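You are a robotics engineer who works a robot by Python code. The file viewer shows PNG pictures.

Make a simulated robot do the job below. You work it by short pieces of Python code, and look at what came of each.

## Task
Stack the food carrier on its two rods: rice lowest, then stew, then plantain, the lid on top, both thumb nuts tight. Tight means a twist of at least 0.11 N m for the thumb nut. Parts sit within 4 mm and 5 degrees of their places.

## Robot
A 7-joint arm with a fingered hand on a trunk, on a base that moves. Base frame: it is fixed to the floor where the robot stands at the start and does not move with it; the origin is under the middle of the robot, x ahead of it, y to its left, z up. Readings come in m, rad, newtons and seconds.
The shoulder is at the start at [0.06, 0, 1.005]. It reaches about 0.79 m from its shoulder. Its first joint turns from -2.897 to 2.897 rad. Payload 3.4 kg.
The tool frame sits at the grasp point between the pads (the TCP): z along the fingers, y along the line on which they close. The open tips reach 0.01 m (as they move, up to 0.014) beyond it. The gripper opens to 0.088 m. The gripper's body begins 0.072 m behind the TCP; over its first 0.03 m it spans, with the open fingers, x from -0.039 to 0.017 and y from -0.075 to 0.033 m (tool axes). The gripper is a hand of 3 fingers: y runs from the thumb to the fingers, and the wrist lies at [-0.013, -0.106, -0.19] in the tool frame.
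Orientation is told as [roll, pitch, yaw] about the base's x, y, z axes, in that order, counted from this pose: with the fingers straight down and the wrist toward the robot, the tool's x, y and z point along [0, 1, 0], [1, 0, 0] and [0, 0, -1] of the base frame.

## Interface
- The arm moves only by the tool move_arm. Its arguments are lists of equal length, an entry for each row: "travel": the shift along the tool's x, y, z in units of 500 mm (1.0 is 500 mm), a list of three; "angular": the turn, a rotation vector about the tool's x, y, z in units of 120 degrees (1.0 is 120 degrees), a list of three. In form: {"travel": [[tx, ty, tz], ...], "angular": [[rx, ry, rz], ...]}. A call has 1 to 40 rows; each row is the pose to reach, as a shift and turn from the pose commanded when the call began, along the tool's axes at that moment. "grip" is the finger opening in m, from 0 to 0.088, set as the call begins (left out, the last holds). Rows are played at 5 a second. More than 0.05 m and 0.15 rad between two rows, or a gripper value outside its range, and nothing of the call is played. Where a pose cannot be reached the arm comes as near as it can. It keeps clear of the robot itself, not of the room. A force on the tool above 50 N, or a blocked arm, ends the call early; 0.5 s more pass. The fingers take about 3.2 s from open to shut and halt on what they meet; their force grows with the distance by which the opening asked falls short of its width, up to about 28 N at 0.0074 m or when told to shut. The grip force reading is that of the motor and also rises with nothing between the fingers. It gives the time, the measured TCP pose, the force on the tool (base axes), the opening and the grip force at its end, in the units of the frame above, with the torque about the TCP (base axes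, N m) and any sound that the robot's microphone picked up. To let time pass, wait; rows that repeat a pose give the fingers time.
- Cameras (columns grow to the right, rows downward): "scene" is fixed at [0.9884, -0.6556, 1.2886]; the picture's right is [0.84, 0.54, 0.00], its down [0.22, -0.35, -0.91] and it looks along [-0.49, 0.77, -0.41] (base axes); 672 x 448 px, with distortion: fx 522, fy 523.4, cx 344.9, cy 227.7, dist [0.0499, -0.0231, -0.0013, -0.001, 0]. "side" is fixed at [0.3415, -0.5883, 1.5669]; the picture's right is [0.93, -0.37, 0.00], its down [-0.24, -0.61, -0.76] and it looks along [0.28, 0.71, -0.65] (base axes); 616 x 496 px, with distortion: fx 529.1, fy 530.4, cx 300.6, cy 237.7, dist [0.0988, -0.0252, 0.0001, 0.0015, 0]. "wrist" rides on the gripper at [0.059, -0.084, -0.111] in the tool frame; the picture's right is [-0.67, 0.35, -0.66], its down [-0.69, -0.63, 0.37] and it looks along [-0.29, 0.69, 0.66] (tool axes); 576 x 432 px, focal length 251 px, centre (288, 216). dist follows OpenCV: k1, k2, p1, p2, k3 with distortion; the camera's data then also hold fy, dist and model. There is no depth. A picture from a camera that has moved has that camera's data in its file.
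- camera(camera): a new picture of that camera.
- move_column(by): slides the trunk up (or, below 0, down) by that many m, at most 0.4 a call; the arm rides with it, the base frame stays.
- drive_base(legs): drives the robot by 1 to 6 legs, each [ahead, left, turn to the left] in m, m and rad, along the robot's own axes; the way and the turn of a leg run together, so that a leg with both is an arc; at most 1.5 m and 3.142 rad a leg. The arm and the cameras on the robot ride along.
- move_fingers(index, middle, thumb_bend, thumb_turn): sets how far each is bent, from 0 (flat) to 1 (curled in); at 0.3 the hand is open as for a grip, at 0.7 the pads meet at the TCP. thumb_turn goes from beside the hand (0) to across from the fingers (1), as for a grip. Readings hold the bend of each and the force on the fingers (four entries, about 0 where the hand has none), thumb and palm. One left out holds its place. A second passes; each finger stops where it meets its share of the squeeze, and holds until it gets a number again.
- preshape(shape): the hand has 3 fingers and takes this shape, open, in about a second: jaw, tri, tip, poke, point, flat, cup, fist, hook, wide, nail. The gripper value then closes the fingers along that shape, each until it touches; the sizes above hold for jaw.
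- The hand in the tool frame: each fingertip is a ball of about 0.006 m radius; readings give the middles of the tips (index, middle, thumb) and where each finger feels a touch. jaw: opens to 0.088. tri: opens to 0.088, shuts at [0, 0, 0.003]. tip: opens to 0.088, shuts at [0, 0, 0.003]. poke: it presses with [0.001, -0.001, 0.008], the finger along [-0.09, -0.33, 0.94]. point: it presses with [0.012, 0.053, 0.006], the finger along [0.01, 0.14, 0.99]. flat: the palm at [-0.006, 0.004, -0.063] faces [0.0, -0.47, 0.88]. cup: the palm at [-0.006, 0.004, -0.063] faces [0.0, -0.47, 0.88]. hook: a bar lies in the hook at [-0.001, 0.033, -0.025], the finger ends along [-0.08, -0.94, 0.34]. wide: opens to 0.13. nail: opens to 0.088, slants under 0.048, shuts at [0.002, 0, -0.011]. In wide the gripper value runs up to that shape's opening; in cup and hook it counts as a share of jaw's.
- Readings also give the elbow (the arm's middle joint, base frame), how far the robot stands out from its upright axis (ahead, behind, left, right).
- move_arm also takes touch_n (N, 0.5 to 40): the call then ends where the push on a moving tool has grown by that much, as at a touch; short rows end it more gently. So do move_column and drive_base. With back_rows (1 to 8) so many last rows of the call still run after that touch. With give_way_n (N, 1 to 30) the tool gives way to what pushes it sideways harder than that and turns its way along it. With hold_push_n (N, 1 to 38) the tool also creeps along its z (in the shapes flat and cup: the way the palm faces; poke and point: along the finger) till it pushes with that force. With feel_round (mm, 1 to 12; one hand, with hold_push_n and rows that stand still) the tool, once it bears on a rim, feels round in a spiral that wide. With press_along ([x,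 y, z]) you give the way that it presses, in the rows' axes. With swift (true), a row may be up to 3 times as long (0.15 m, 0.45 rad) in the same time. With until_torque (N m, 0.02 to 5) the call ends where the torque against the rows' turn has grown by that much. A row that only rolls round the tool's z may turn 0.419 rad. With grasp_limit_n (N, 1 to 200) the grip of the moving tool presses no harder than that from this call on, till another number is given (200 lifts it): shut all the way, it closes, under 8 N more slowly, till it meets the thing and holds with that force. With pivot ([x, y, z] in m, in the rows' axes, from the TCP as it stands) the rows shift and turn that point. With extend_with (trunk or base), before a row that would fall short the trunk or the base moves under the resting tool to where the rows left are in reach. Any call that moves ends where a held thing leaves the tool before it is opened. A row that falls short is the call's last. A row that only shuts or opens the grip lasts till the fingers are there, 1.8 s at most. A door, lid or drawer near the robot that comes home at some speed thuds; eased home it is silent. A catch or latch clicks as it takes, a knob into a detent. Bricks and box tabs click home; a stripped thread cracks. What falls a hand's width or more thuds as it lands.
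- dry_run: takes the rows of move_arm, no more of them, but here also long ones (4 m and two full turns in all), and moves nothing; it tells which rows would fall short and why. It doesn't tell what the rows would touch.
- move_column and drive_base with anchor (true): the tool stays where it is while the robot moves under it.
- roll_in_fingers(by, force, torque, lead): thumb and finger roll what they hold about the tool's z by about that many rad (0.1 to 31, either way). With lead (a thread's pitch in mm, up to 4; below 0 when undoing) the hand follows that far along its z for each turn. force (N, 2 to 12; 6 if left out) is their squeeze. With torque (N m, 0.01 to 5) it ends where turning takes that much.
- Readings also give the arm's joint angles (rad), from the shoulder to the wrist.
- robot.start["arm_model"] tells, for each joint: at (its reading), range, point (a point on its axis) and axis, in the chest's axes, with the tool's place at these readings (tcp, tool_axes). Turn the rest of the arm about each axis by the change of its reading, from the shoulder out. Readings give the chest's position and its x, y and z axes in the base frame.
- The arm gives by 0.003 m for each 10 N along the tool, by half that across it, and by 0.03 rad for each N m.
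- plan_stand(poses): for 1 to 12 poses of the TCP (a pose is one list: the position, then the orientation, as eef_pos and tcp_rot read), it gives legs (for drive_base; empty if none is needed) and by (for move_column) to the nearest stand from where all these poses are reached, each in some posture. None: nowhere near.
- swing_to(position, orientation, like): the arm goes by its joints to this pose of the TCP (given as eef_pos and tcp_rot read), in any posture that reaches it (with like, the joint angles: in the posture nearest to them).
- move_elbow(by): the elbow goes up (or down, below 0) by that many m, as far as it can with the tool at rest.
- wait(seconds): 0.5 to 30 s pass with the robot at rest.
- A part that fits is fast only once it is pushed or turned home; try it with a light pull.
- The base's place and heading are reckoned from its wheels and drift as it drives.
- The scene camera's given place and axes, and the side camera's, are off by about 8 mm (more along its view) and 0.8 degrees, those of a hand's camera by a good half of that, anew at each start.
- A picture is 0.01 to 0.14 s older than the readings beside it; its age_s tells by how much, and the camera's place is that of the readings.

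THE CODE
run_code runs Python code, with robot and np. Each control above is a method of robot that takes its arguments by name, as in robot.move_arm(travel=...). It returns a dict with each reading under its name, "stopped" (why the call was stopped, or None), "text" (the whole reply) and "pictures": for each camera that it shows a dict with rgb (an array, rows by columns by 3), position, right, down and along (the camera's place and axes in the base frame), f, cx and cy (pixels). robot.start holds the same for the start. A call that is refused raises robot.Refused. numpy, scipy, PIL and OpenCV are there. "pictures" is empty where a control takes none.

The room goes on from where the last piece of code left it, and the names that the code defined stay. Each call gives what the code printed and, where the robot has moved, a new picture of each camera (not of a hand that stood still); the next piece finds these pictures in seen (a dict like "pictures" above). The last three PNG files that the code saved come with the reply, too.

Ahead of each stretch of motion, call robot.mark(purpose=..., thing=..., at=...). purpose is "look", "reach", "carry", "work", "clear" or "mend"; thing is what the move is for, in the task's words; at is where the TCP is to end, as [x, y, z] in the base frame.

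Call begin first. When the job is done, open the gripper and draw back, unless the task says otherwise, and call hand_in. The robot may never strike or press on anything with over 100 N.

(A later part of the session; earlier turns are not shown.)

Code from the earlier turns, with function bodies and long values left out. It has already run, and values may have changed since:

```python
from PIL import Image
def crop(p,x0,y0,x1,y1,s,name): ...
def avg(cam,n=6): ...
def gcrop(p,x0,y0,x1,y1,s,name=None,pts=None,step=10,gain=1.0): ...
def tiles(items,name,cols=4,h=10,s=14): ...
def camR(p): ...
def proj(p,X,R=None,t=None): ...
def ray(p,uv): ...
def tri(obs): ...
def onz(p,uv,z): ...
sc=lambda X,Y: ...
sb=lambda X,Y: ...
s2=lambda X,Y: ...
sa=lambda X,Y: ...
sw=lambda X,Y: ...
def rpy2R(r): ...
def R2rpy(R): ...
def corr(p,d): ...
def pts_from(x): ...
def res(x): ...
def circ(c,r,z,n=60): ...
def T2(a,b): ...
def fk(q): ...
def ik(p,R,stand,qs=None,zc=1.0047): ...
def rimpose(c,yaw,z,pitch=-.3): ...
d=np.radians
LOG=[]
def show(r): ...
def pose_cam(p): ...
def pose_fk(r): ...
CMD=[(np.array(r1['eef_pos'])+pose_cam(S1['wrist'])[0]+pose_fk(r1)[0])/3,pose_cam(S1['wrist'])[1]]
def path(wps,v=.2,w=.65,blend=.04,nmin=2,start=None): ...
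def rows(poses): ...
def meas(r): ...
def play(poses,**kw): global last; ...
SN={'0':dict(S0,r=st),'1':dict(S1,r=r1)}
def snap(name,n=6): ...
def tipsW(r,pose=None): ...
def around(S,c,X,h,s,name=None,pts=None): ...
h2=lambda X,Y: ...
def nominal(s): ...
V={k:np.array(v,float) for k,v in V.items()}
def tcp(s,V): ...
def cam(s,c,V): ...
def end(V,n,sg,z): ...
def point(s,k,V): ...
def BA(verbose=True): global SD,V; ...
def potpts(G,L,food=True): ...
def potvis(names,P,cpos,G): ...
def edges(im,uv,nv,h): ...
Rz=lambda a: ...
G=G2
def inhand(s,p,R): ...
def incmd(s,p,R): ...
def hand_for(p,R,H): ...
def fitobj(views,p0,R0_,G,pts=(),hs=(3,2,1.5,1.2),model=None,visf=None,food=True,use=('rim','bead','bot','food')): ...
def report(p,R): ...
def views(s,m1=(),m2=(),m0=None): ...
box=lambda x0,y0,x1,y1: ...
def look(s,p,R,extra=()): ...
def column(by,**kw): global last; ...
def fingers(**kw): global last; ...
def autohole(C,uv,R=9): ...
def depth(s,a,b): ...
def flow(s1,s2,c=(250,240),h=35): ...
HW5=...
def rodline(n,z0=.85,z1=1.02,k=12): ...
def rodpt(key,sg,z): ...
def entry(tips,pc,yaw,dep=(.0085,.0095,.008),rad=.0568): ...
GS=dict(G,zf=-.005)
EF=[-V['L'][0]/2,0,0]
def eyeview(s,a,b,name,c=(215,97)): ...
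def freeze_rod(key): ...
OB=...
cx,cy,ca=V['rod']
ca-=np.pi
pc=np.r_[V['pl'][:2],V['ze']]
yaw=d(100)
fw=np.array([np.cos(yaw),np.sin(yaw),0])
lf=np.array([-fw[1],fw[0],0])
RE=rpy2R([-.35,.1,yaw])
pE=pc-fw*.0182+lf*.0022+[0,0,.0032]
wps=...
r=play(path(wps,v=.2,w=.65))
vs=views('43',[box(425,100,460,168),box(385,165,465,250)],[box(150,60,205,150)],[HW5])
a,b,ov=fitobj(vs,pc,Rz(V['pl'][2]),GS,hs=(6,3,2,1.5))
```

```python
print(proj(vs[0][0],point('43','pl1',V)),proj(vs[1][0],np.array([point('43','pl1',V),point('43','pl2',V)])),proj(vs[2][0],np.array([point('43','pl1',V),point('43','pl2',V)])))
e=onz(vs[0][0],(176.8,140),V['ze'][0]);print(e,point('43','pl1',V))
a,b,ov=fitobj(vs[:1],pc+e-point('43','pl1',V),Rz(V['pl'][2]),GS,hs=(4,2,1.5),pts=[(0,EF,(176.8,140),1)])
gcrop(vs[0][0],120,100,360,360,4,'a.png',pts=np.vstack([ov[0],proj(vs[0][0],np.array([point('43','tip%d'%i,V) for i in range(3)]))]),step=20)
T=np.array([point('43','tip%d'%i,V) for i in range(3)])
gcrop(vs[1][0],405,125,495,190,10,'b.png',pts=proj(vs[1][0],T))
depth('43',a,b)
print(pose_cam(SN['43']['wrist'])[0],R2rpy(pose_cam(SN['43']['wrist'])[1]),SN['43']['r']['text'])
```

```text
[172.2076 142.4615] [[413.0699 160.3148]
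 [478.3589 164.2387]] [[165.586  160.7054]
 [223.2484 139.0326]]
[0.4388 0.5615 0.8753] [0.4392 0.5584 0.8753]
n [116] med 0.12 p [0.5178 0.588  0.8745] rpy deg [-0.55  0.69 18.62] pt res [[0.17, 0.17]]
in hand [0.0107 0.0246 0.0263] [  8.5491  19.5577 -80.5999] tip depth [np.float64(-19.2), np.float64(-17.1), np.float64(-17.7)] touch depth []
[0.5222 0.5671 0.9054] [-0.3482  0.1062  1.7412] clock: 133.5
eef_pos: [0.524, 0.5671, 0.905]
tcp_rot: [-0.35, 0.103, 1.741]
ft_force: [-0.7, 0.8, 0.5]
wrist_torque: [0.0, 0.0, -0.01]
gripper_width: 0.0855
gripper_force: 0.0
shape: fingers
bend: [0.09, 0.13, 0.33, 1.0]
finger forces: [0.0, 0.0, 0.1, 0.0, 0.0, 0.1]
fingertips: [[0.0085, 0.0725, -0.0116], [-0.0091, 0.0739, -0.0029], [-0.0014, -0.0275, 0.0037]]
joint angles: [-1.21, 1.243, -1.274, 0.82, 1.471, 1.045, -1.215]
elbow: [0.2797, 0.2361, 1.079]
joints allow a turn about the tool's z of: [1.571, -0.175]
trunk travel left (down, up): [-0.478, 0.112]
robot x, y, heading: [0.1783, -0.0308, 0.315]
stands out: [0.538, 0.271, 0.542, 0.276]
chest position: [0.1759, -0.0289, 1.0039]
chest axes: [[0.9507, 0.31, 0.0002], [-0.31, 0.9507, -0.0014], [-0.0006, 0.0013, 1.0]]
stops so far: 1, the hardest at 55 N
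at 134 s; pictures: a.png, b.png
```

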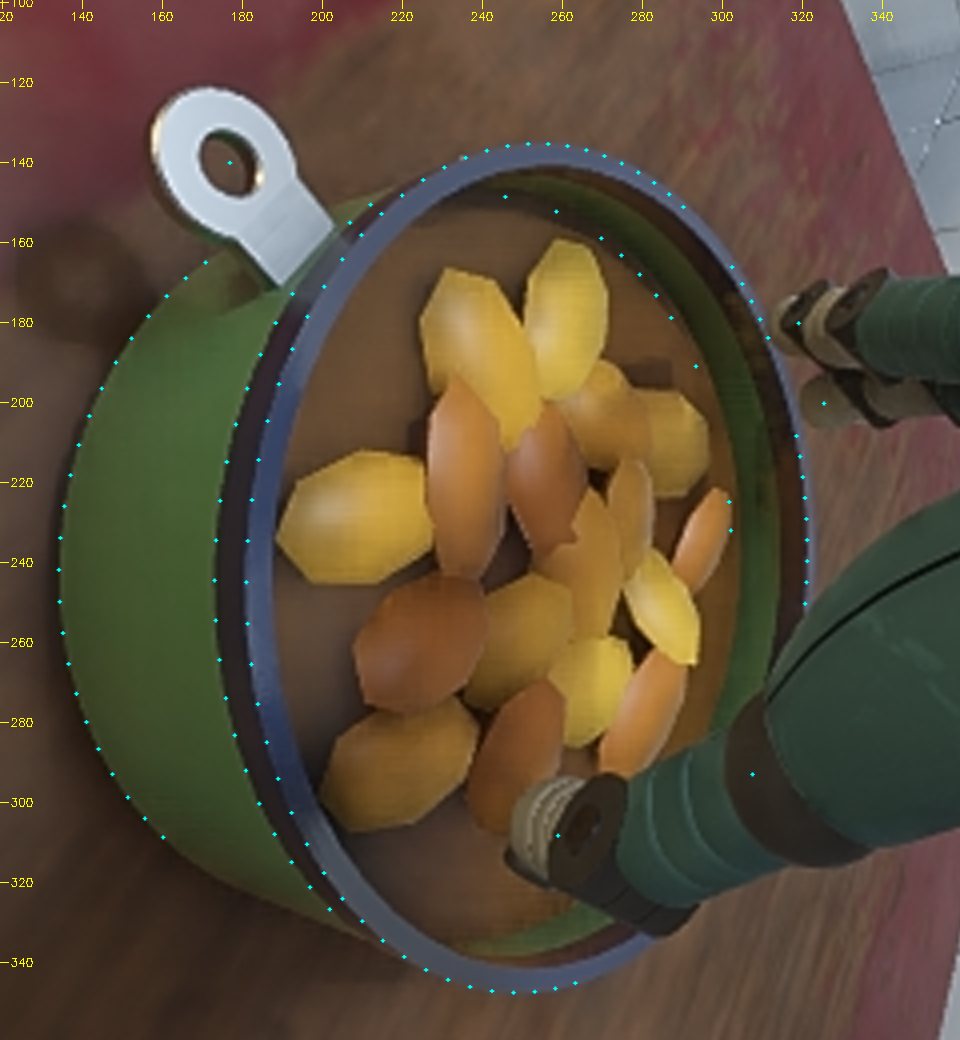

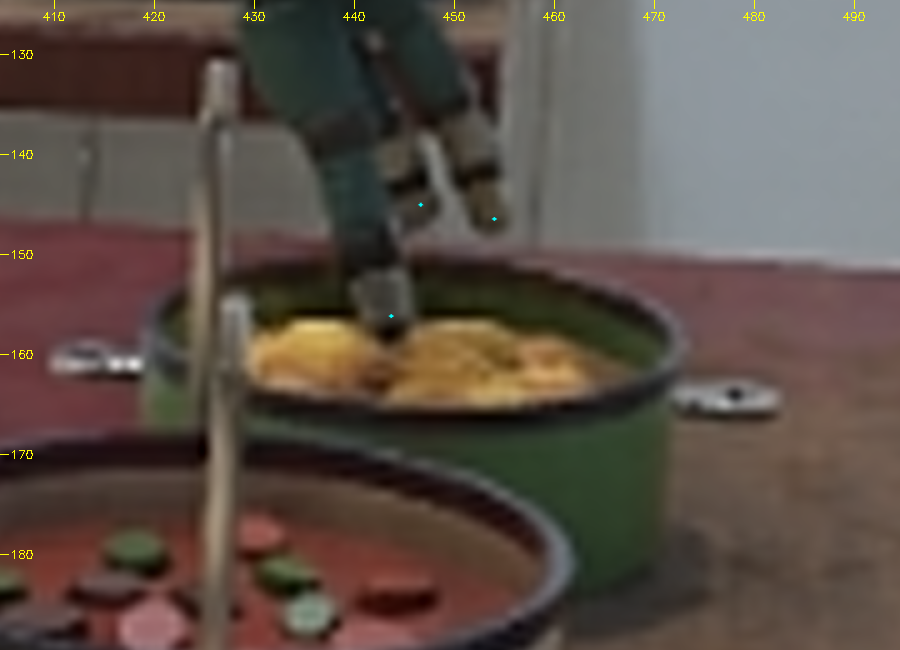

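```python
pcw=a.copy();pcw[2]=0.8748
tips=np.array(SN['43']['r']['fingertips'])
pE,RE=entry(tips,pcw,yaw)
print(pE-pcw,(pE-pcw)@fw,(pE-pcw)@lf)
T=pE+tips@RE.T
t=np.linspace(0,2*np.pi,16,endpoint=False);ring=lambda r:np.stack([r*np.cos(t),r*np.sin(t),0*t],1)
T4=np.vstack([T,pE+RE@[0,-.040,.0035]])
P=np.vstack([q+ring(.005)+[0,0,-.004] for q in T4])
gcrop(vs[0][0],170,130,340,360,5,'a.png',pts=proj(vs[0][0],P),step=20)
for l in LOG[-60:]:
    if l.get('shape')=='fingers': print(l['clock'],l['bend'],l['finger forces'][4],l['fingertips'][2])
```

```text
entry [ 0.5217  0.5705  0.8792 -0.3711  0.1069] [array([0.055 , 0.0113, 0.0081]), array([ 0.0562, -0.0083,  0.0099]), array([-0.0456, -0.0035,  0.008 ])]
[ 0.0039 -0.0175  0.0044] -0.01792516534917836 -0.0008494947404212379
36.0 [0.27, 0.29, 0.19, 0.9] 2.6 [0.0113, -0.057, -0.0011]
37.7 [0.27, 0.28, 0.18, 0.9] 2.5 [0.0101, -0.0552, -0.0009]
38.8 [0.16, 0.2, 0.36, 0.91] 9.3 [0.0097, -0.0503, 0.0012]
39.7 [0.17, 0.18, 0.35, 0.91] 8.9 [0.009, -0.05, 0.0003]
41.2 [0.17, 0.16, 0.19, 0.91] 0.0 [0.0113, -0.0615, -0.0034]
75.0 [0.28, 0.24, 0.38, 0.99] 0.0 [0.0004, -0.03, 0.0034]
77.2 [0.28, 0.24, 0.54, 0.99] 0.0 [-0.0002, -0.0298, 0.0032]
78.5 [0.11, 0.16, 0.4, 1.0] 0.1 [-0.0002, -0.0298, 0.0032]
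80.0 [0.11, 0.16, 0.38, 1.0] 3.4 [0.0012, -0.0312, 0.0018]
80.9 [0.13, 0.17, 0.33, 0.89] 13.8 [0.0116, -0.0467, 0.0025]
82.1 [0.09, 0.12, 0.33, 1.0] 19.5 [0.0021, -0.0412, 0.0039]
83.8 [0.08, 0.11, 0.33, 1.0] 19.0 [0.0022, -0.0401, 0.0037]
87.6 [0.08, 0.11, 0.33, 1.0] 19.1 [0.0022, -0.0401, 0.0037]
89.6 [0.08, 0.11, 0.33, 1.0] 19.3 [0.0034, -0.0408, 0.0037]
91.0 [0.11, 0.05, 0.05, 0.93] 0.0 [0.0102, -0.0642, -0.0048]
92.5 [0.07, 0.08, 0.02, 0.95] 0.1 [0.002, -0.0654, -0.0058]
93.9 [0.12, 0.13, 0.33, 1.0] 0.0 [-0.0009, -0.039, 0.0028]
98.5 [0.1, 0.13, 0.33, 1.0] 0.1 [-0.0009, -0.039, 0.0028]
99.3 [0.1, 0.13, 0.33, 1.0] 0.0 [-0.0027, -0.034, 0.0035]
101.1 [0.1, 0.13, 0.33, 1.0] 0.1 [-0.0027, -0.034, 0.0035]
102.2 [0.1, 0.14, 0.32, 0.97] 17.5 [0.0049, -0.0443, 0.003]
103.6 [0.09, 0.14, 0.32, 0.9] 18.8 [0.0095, -0.043, 0.0022]
105.3 [0.08, 0.15, 0.32, 0.91] 22.0 [0.0184, -0.0424, 0.0012]
106.3 [0.08, 0.14, 0.32, 0.91] 22.0 [0.0184, -0.0424, 0.0012]
113.5 [0.08, 0.14, 0.32, 0.91] 22.1 [0.0187, -0.0424, 0.0014]
115.6 [0.08, 0.14, 0.32, 0.91] 22.1 [0.0198, -0.041, 0.0017]
117.7 [0.08, 0.14, 0.32, 0.91] 22.0 [0.0198, -0.041, 0.0017]
118.6 [0.08, 0.14, 0.32, 0.91] 22.0 [0.0198, -0.0419, 0.0014]
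120.9 [0.08, 0.14, 0.32, 0.91] 21.7 [0.0198, -0.0419, 0.0014]
121.8 [0.08, 0.14, 0.32, 0.91] 21.8 [0.0198, -0.0419, 0.0014]
122.8 [0.08, 0.14, 0.32, 0.91] 21.8 [0.0198, -0.0419, 0.0014]
124.7 [0.08, 0.14, 0.32, 0.91] 24.0 [0.0198, -0.0419, 0.0014]
125.6 [0.05, 0.11, 0.33, 1.0] 9.5 [0.0038, -0.0411, 0.0026]
126.7 [0.14, 0.19, 0.33, 1.0] 0.1 [-0.0025, -0.036, 0.0021]
128.6 [0.14, 0.2, 0.33, 1.0] 0.1 [-0.0019, -0.036, 0.0038]
129.8 [0.09, 0.13, 0.33, 1.0] 0.1 [-0.001, -0.0259, 0.0038]
133.5 [0.09, 0.13, 0.33, 1.0] 0.0 [-0.0014, -0.0275, 0.0037]
at 134 s; pictures: a.png
```

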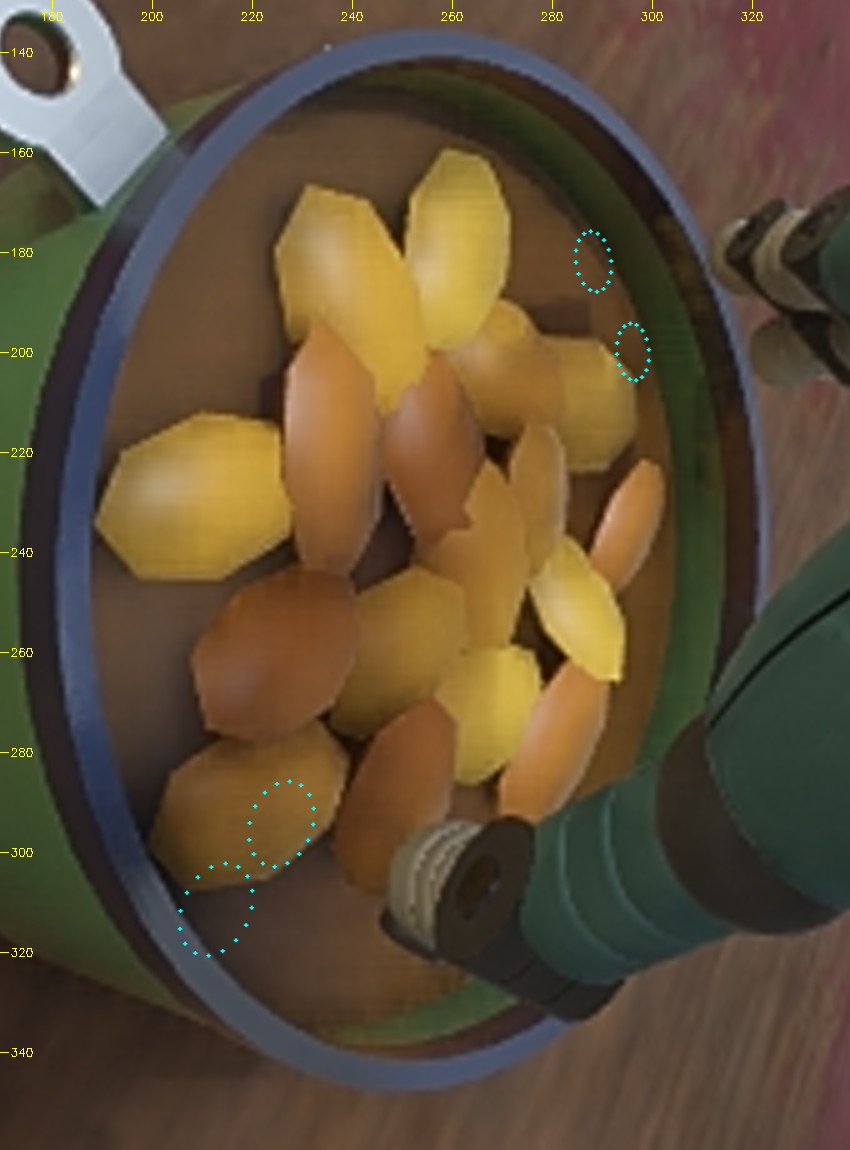

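```python
import linecache
print(fingers.__code__.co_filename, freeze_rod.__code__.co_filename)
pre=freeze_rod.__code__.co_filename.rstrip('0123456789>')
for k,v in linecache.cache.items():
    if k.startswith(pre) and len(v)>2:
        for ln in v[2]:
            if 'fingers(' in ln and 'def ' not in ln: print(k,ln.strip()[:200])
```

```text
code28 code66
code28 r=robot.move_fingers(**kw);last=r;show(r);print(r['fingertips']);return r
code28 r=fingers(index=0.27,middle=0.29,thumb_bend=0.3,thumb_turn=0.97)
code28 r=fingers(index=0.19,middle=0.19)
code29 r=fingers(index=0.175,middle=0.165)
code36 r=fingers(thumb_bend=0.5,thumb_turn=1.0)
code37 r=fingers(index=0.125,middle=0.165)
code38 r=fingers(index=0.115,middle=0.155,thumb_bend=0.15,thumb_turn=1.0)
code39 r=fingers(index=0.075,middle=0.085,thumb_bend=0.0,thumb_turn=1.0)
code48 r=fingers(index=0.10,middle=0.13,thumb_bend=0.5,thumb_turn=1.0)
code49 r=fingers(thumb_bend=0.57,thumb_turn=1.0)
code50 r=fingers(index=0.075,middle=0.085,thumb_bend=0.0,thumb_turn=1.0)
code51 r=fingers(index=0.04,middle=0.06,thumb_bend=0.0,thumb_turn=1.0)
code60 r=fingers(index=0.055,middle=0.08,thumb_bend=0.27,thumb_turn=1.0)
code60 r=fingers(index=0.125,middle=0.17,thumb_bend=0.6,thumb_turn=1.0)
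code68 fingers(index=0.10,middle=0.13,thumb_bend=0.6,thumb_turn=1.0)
at 134 s; pictures: none, as the robot has not moved
```

```python
r=fingers(thumb_bend=0.44,thumb_turn=1.0)
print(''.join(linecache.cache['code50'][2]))
```

```text
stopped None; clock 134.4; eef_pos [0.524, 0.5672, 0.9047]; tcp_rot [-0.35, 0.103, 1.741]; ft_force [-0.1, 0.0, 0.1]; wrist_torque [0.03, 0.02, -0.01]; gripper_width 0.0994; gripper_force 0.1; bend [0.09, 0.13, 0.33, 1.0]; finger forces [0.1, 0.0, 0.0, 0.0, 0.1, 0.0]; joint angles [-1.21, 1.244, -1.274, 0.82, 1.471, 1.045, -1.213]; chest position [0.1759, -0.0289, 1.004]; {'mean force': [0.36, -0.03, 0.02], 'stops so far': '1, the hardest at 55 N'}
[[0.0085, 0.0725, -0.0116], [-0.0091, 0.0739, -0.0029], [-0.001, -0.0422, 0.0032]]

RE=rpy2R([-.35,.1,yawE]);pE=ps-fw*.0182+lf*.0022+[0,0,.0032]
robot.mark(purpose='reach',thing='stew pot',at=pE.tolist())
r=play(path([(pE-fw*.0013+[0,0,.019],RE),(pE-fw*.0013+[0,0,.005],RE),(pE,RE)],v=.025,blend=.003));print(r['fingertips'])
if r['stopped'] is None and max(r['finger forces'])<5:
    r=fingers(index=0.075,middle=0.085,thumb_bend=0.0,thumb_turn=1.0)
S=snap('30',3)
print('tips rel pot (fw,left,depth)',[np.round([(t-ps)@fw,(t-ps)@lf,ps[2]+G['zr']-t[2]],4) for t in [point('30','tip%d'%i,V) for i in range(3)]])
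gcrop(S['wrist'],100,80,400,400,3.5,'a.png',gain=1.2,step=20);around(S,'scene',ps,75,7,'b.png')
at 134 s; pictures: scene, wrist, side
```

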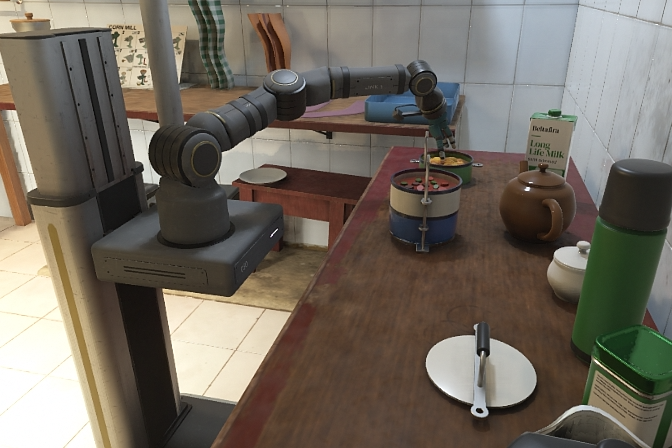

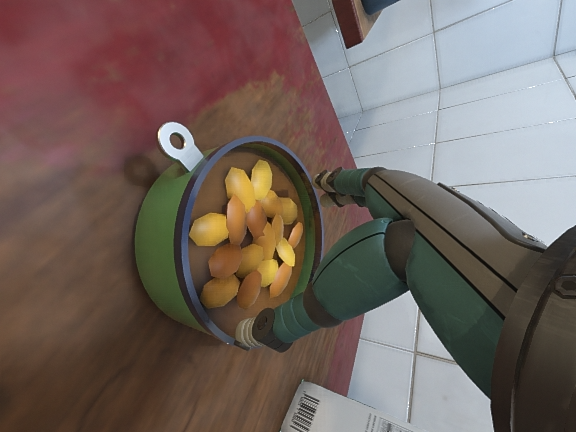

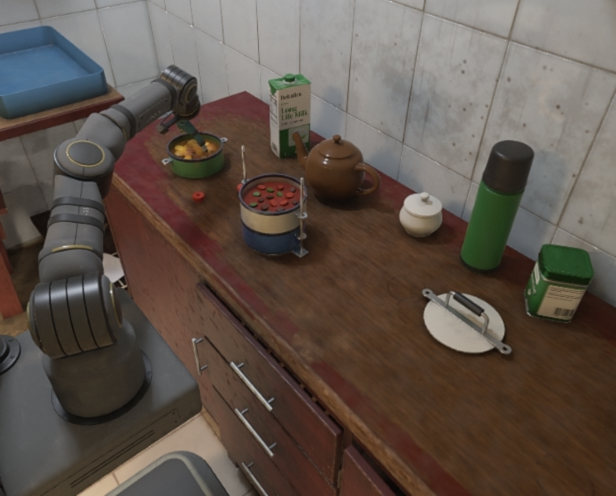

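```python
RE=rpy2R([-.355,.102,yaw]);pE=pcw-fw*.0186+lf*.0010+[0,0,.0036]
robot.mark(purpose='reach',thing='plantain pot',at=pE.tolist())
r=fingers(thumb_bend=0.565,thumb_turn=1.0)
ty=r['fingertips'][2][1]
print([np.round([(t-pcw)@fw,(t-pcw)@lf,pcw[2]+G['zr']-t[2]],4) for t in pE+np.array(r['fingertips'])@RE.T])
if -.0362<ty<-.030:
    CMD[0],CMD[1]=tcp('43',V)
    r=play(path([(pE-fw*.001+[0,0,.019],RE),(pE-fw*.001+[0,0,.005],RE),(pE,RE)],v=.025,blend=.003));print(r['fingertips'])
    S=snap('44',4)
    vs=views('44',[],[],[HW5])
    a,b,ov=fitobj(vs[:1],pcw,Rz(V['pl'][2]),GS,hs=(5,3,2,1.5))
    gcrop(vs[0][0],120,80,380,380,3.5,'a.png',pts=ov[0],step=20);depth('44',a,b)
    print('tips rel pot (fw,left,depth)',[np.round([(t-a)@fw,(t-a)@lf,a[2]+G['zr']-t[2]],4) for t in [point('44','tip%d'%i,V) for i in range(3)]])
```

```text
stopped None; clock 135.3; eef_pos [0.524, 0.5672, 0.9048]; tcp_rot [-0.35, 0.103, 1.741]; ft_force [-0.1, 0.1, 1.2]; wrist_torque [-0.03, 0.0, 0.0]; gripper_width 0.0918; gripper_force 0.0; bend [0.09, 0.13, 0.33, 1.0]; finger forces [0.0, 0.1, 0.0, 0.0, 0.0, 0.0]; joint angles [-1.21, 1.244, -1.274, 0.82, 1.47, 1.045, -1.213]; chest position [0.1759, -0.0289, 1.004]; {'mean force': [0.27, 0.18, -0.23], 'stops so far': '1, the hardest at 55 N'}
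[[0.0085, 0.0725, -0.0116], [-0.0091, 0.0739, -0.0029], [-0.0021, -0.0334, 0.0038]]
[array([0.0543, 0.013 , 0.0083]), array([ 0.0555, -0.0065,  0.0105]), array([-0.0521, -0.0023,  0.0083])]
stopped None; clock 137.5; eef_pos [0.5195, 0.5697, 0.877]; tcp_rot [-0.35, 0.101, 1.741]; ft_force [0.3, 0.5, 0.8]; wrist_torque [0.03, 0.01, 0.01]; gripper_width 0.0919; gripper_force 0.1; bend [0.09, 0.13, 0.33, 1.0]; finger forces [0.0, 0.3, 0.0, 0.0, 0.0, 0.1]; joint angles [-1.23, 1.271, -1.237, 0.864, 1.484, 0.99, -1.246]; chest position [0.1759, -0.0289, 1.004]; {"joints allow a turn about the tool's z of": [1.571, -0.175], 'stops so far': '1, the hardest at 55 N'}
cmd [0.52   0.5695 0.8784] [-0.355   0.102   1.7453] fk [0.5179 0.5682 0.8775] 
[[0.0085, 0.0725, -0.0116], [-0.0089, 0.0744, -0.0041], [-0.0021, -0.0334, 0.0038]]
n [104] med 0.13 p [0.5175 0.5882 0.8727] rpy deg [-0.73  0.84 17.34] pt res []
in hand [-0.001   0.0196  0.0034] [  7.8807  19.8469 -81.8835] tip depth [np.float64(6.5), np.float64(7.5), np.float64(7.8)] touch depth []
tips rel pot (fw,left,depth) [array([0.0538, 0.0138, 0.0071]), array([ 0.0554, -0.0051,  0.0084]), array([-0.0528, -0.0009,  0.007 ])]
at 137 s; pictures: scene, wrist, side, a.png
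```

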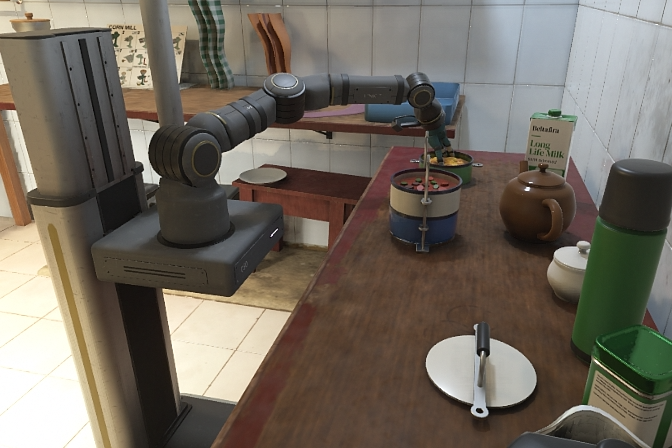

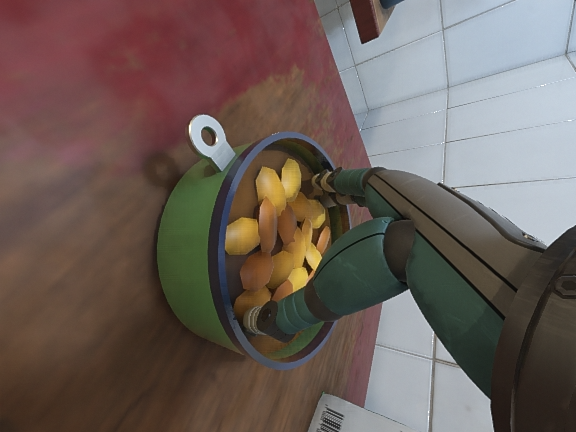

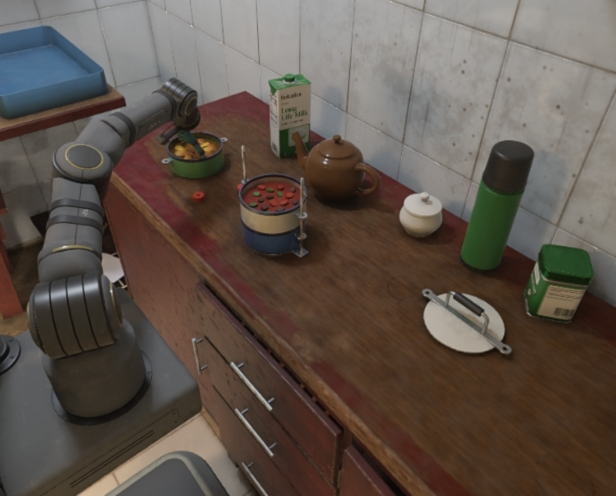

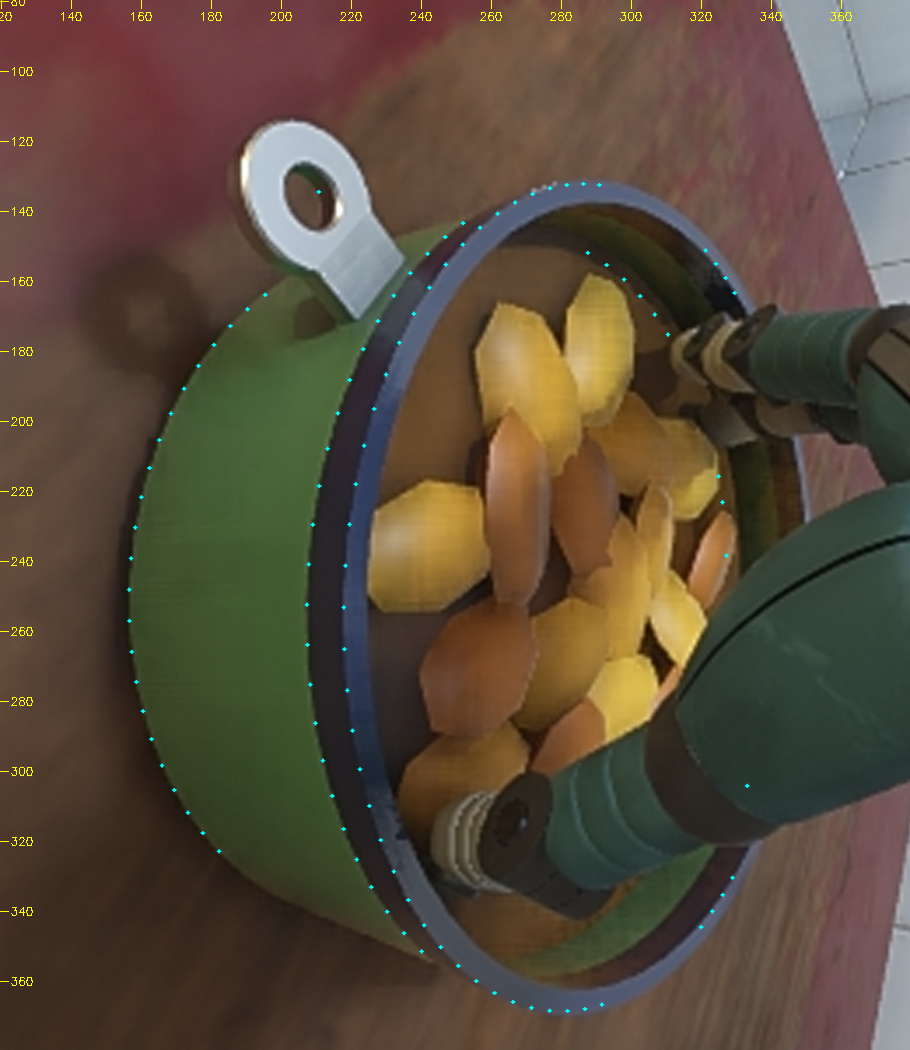

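```python
for s,key,GG in(('30','st',GS),):
    v_=views(s,[],[],[HW5]);a_,b_,ov=fitobj(v_[:1],np.r_[V[key][:2],V['ze']],Rz(V[key][2]-np.pi),GG,hs=(8,5,3,2,1.5));depth(s,a_,b_)
    gcrop(v_[0][0],120,80,380,380,3,'b.png',pts=ov[0],step=20)
a,b,ov=fitobj(vs[:1],a,b,GS,hs=(3,2,1.5),pts=[(0,EF,(208.6,135.7),1)]);depth('44',a,b)
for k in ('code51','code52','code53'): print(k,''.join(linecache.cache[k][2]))
```

```text
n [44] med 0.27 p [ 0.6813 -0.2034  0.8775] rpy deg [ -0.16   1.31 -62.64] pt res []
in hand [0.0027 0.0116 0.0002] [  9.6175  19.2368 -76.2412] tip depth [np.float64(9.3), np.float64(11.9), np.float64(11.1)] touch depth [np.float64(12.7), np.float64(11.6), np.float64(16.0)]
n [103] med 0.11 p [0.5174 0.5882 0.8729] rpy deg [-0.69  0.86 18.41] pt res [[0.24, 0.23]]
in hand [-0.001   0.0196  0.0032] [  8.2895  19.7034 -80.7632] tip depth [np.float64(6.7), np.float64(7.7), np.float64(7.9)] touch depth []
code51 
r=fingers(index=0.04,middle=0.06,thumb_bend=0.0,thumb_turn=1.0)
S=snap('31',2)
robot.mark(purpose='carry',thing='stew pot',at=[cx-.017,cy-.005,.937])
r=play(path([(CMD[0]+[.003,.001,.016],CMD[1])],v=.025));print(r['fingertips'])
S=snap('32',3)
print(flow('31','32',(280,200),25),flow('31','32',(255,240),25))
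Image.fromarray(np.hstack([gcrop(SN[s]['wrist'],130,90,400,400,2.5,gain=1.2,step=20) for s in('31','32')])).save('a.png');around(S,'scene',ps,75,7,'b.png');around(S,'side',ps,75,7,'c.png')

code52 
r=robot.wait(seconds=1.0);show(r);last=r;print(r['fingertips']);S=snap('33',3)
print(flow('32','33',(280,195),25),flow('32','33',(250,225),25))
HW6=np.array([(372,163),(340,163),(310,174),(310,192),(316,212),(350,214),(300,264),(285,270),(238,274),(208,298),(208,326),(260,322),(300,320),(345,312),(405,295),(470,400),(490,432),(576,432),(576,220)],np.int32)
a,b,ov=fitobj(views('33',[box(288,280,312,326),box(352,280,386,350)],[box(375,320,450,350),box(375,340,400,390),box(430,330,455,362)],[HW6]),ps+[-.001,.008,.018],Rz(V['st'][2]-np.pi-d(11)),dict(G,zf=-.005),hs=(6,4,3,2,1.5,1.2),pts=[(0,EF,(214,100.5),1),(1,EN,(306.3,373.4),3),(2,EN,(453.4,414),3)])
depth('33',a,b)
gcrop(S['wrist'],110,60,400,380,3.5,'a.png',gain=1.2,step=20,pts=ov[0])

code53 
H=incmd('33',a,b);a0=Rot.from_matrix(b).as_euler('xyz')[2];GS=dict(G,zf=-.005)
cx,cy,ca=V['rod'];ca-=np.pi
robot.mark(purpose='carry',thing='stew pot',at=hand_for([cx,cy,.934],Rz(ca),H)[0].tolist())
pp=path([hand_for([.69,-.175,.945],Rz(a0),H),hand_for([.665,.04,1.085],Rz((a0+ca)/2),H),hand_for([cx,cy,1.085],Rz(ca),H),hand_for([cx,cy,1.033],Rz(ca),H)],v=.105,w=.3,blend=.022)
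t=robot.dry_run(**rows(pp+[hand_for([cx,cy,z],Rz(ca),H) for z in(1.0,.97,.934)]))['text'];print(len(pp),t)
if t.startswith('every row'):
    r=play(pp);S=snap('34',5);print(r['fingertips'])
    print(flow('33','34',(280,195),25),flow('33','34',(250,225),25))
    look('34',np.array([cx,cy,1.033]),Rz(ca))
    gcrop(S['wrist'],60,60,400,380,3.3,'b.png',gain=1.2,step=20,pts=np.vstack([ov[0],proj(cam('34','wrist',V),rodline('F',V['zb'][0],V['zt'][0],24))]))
at 137 s; pictures: b.png
```

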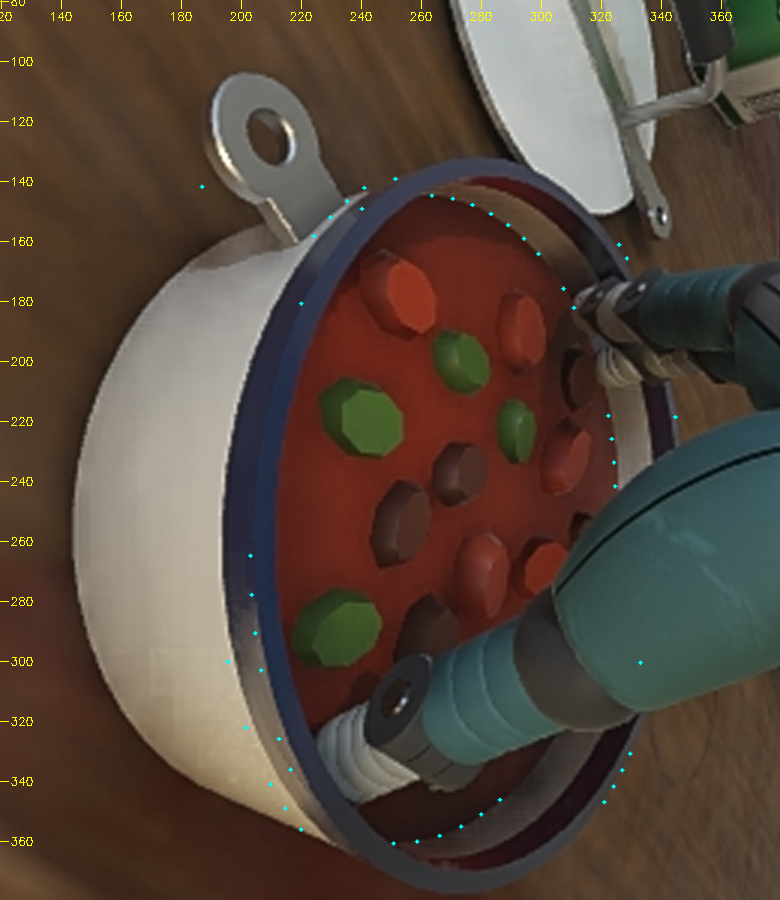

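```python
H44=inhand('44',a,b)
v_=views('30',[],[],[HW5]);tp,tR=tcp('30',V)
a_,b_,ov=fitobj(v_[:1],tp+tR@np.array([.003,.016,.004]),Rz(V['st'][2]-np.pi),GS,hs=(8,5,3,2,1.5),pts=[(0,EF,(210,124.5),1)]);depth('30',a_,b_)
im1=gcrop(v_[0][0],120,80,380,380,2.4,pts=ov[0],step=20)
v_=views('26',[],[],[HW5]);tp,tR=tcp('26',V)
a_,b_,ov=fitobj(v_[:1],tp+tR@np.array([-.001,.019,.003]),Rz(V['rodA'][2]-np.pi),G,hs=(8,5,3,2,1.5));depth('26',a_,b_)
im2=gcrop(v_[0][0],120,80,380,380,2.4,pts=ov[0],step=20)
Image.fromarray(np.hstack([im1,im2])).save('a.png')
```

```text
n [104] med 0.15 p [ 0.6837 -0.2046  0.8751] rpy deg [ -0.62   0.54 -74.36] pt res [[-0.14, -0.2]]
in hand [0.0019 0.0138 0.0029] [  5.1448  20.07   -88.6867] tip depth [np.float64(6.7), np.float64(9.5), np.float64(8.9)] touch depth [np.float64(9.9), np.float64(9.2), np.float64(13.8)]
n [64] med 0.28 p [0.6068 0.2507 1.0293] rpy deg [  0.79  -0.62 -74.84] pt res []
in hand [-0.0025  0.0168  0.001 ] [  8.2736  19.0808 -84.012 ] tip depth [np.float64(7.9), np.float64(11.3), np.float64(10.4)] touch depth [np.float64(10.5), np.float64(13.3), np.float64(14.1)]
at 137 s; pictures: a.png
```

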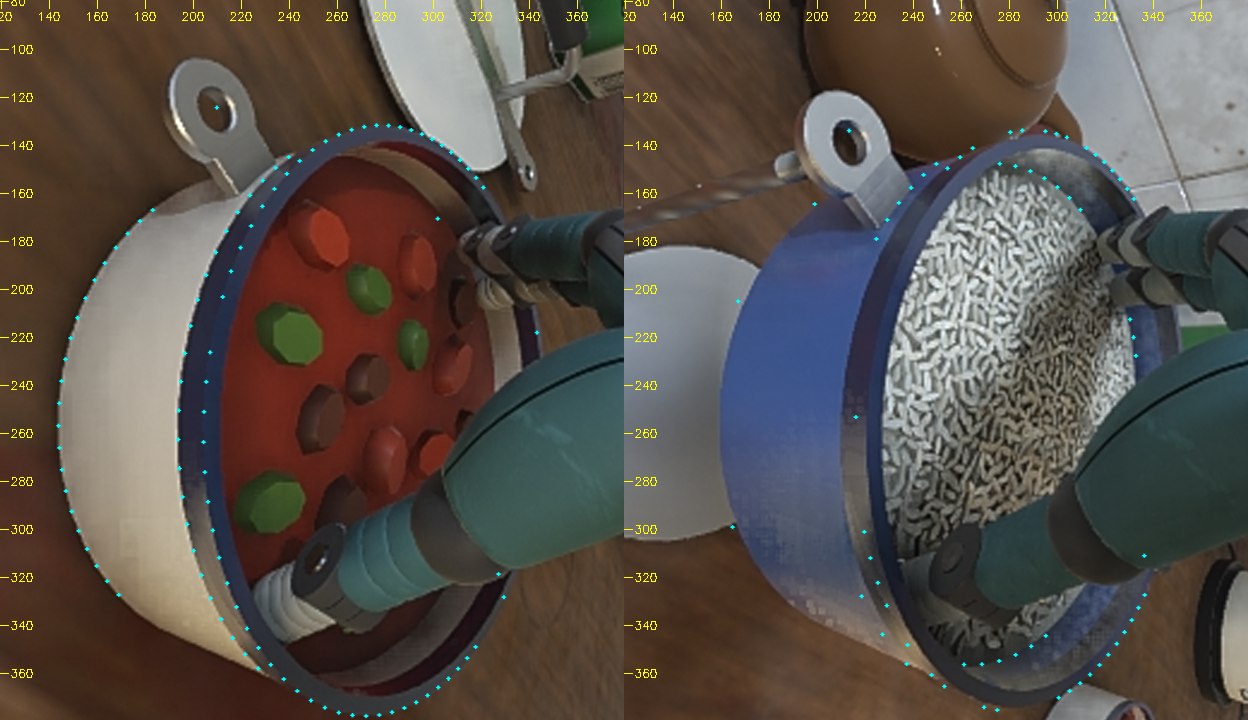

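```python
r=fingers(index=0.068,middle=0.07,thumb_bend=0.0,thumb_turn=1.0)
S=snap('45',3);vs=views('45',[],[],[HW5])
print(flow('44','45',(280,195),25),flow('44','45',(250,235),25))
a,b,ov=fitobj(vs[:1],a-fw*.002,b,GS,hs=(8,5,3,2,1.5));depth('45',a,b)
gcrop(vs[0][0],120,80,380,380,3.5,'a.png',pts=ov[0],step=20)
```

```text
stopped None; clock 138.5; eef_pos [0.5183, 0.5697, 0.8786]; tcp_rot [-0.352, 0.098, 1.74]; ft_force [0.1, 0.6, 0.4]; wrist_torque [0.11, 0.02, -0.07]; gripper_width 0.1012; gripper_force 17.6; bend [0.09, 0.13, 0.33, 0.98]; finger forces [5.0, 12.2, 0.1, 0.0, 17.8, 0.1]; joint angles [-1.232, 1.269, -1.236, 0.869, 1.487, 0.984, -1.251]; chest position [0.1758, -0.029, 1.004]; {'mean force': [-0.02, 0.78, 0.77], 'touch': [[0.0115, 0.0773, -0.0094], [-0.0122, 0.0787, 0.0001], [0.0058, -0.0503, 0.0079]], 'stops so far': '1, the hardest at 55 N'}
[[0.0085, 0.0725, -0.0116], [-0.0089, 0.0745, -0.0035], [0.0023, -0.0425, 0.0037]]
[-2.99  0.98] [-5.21  0.63]
n [34] med 0.22 p [0.5095 0.5758 0.8794] rpy deg [ 1.25  2.57 47.55] pt res []
in hand [ 0.0065  0.0085 -0.0043] [ 18.336   14.8344 -50.5019] tip depth [np.float64(12.2), np.float64(13.0), np.float64(13.6)] touch depth [np.float64(15.8), np.float64(15.4), np.float64(18.2)]
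at 139 s; pictures: scene, wrist, side, a.png
```

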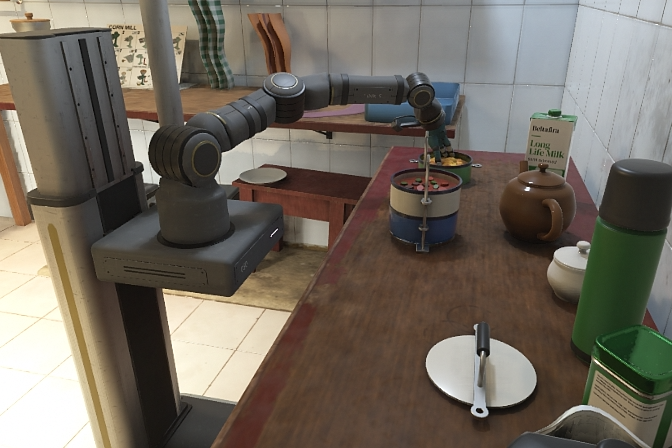

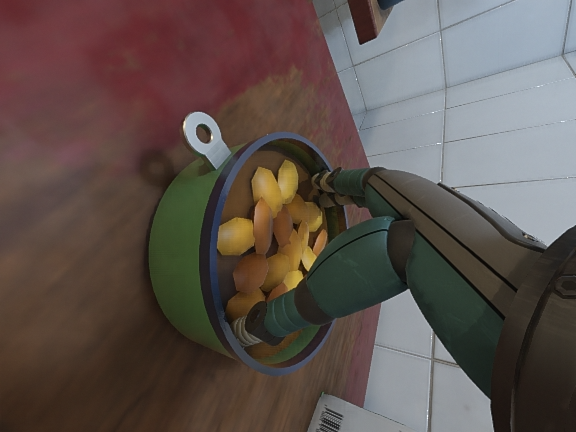

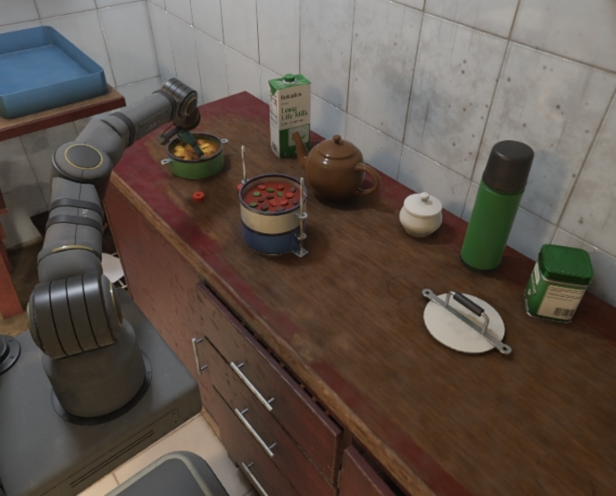

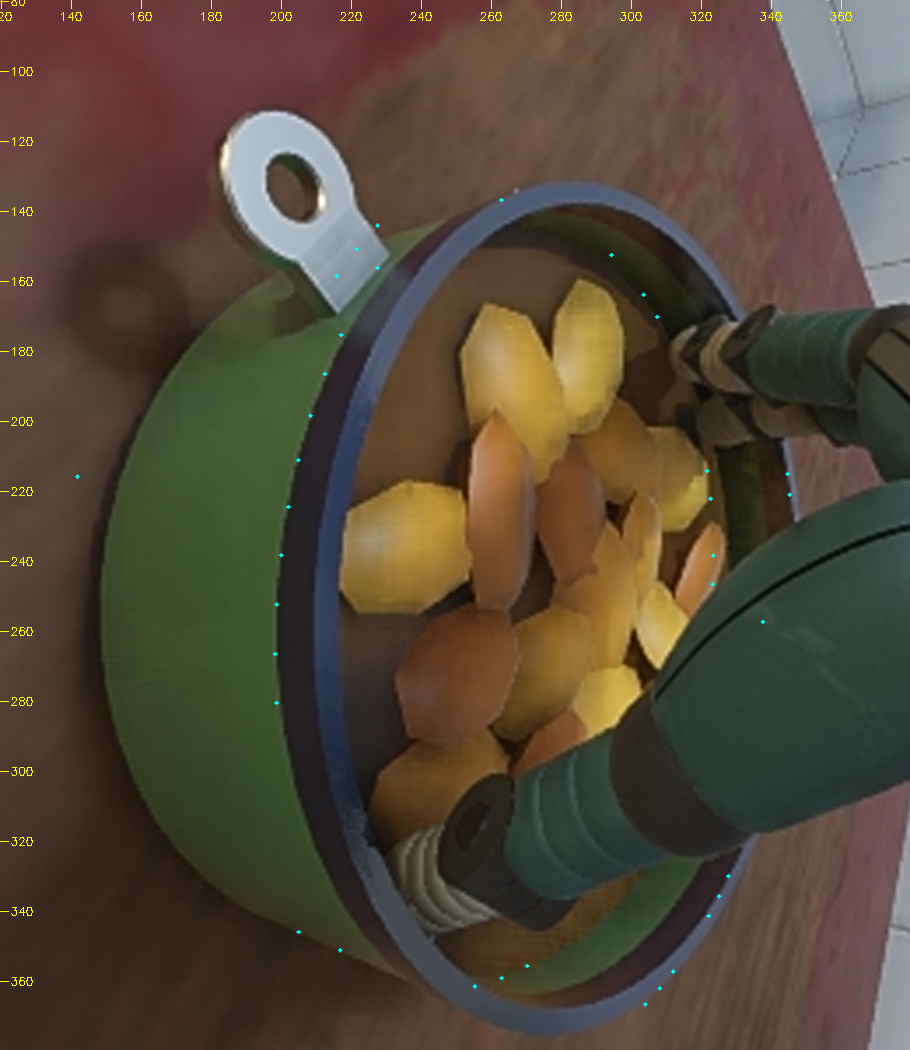

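```python
robot.mark(purpose='carry',thing='plantain pot',at=[cx-.016,cy-.004,.99])
r=play(path([(CMD[0]+[0,0,.016],CMD[1])],v=.025)+[(CMD[0]+[0,0,.016],CMD[1])]*2);print(r['fingertips'])
S=snap('46',4)
print(flow('45','46',(280,195),25),flow('45','46',(250,235),25))
Image.fromarray(np.hstack([gcrop(SN[s]['wrist'],130,90,400,400,2.5,gain=1.2,step=20) for s in('45','46')])).save('a.png');gcrop(S['scene'],400,120,495,195,9,'b.png');gcrop(S['side'],150,105,240,190,9,'c.png')
```

```text
stopped None; clock 140.2; eef_pos [0.519, 0.5685, 0.8927]; tcp_rot [-0.35, 0.104, 1.747]; ft_force [0.1, -0.2, -4.8]; wrist_torque [-0.05, -0.02, 0.02]; gripper_width 0.1011; gripper_force 16.3; bend [0.09, 0.13, 0.33, 0.95]; finger forces [4.8, 11.2, 0.0, 0.0, 16.1, 0.1]; joint angles [-1.223, 1.244, -1.243, 0.848, 1.463, 1.014, -1.237]; chest position [0.1777, -0.027, 1.004]; {'mean force': [-0.03, -0.5, -4.0], 'touch': [[0.012, 0.0777, -0.0096], [-0.0113, 0.0788, -0.0004], [0.0062, -0.0498, 0.0082]], "joints allow a turn about the tool's z of": [1.571, -0.175], 'stops so far': '1, the hardest at 55 N'}
cmd [0.52   0.5695 0.8944] [-0.355   0.102   1.7453] fk [0.5201 0.5697 0.8944] 
[[0.009, 0.0721, -0.0107], [-0.0073, 0.0738, -0.0035], [0.0023, -0.0425, 0.0037]]
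[-1.91 -0.53] [-1.82  0.18]
at 140 s; pictures: scene, wrist, side, a.png, b.png, c.png
```

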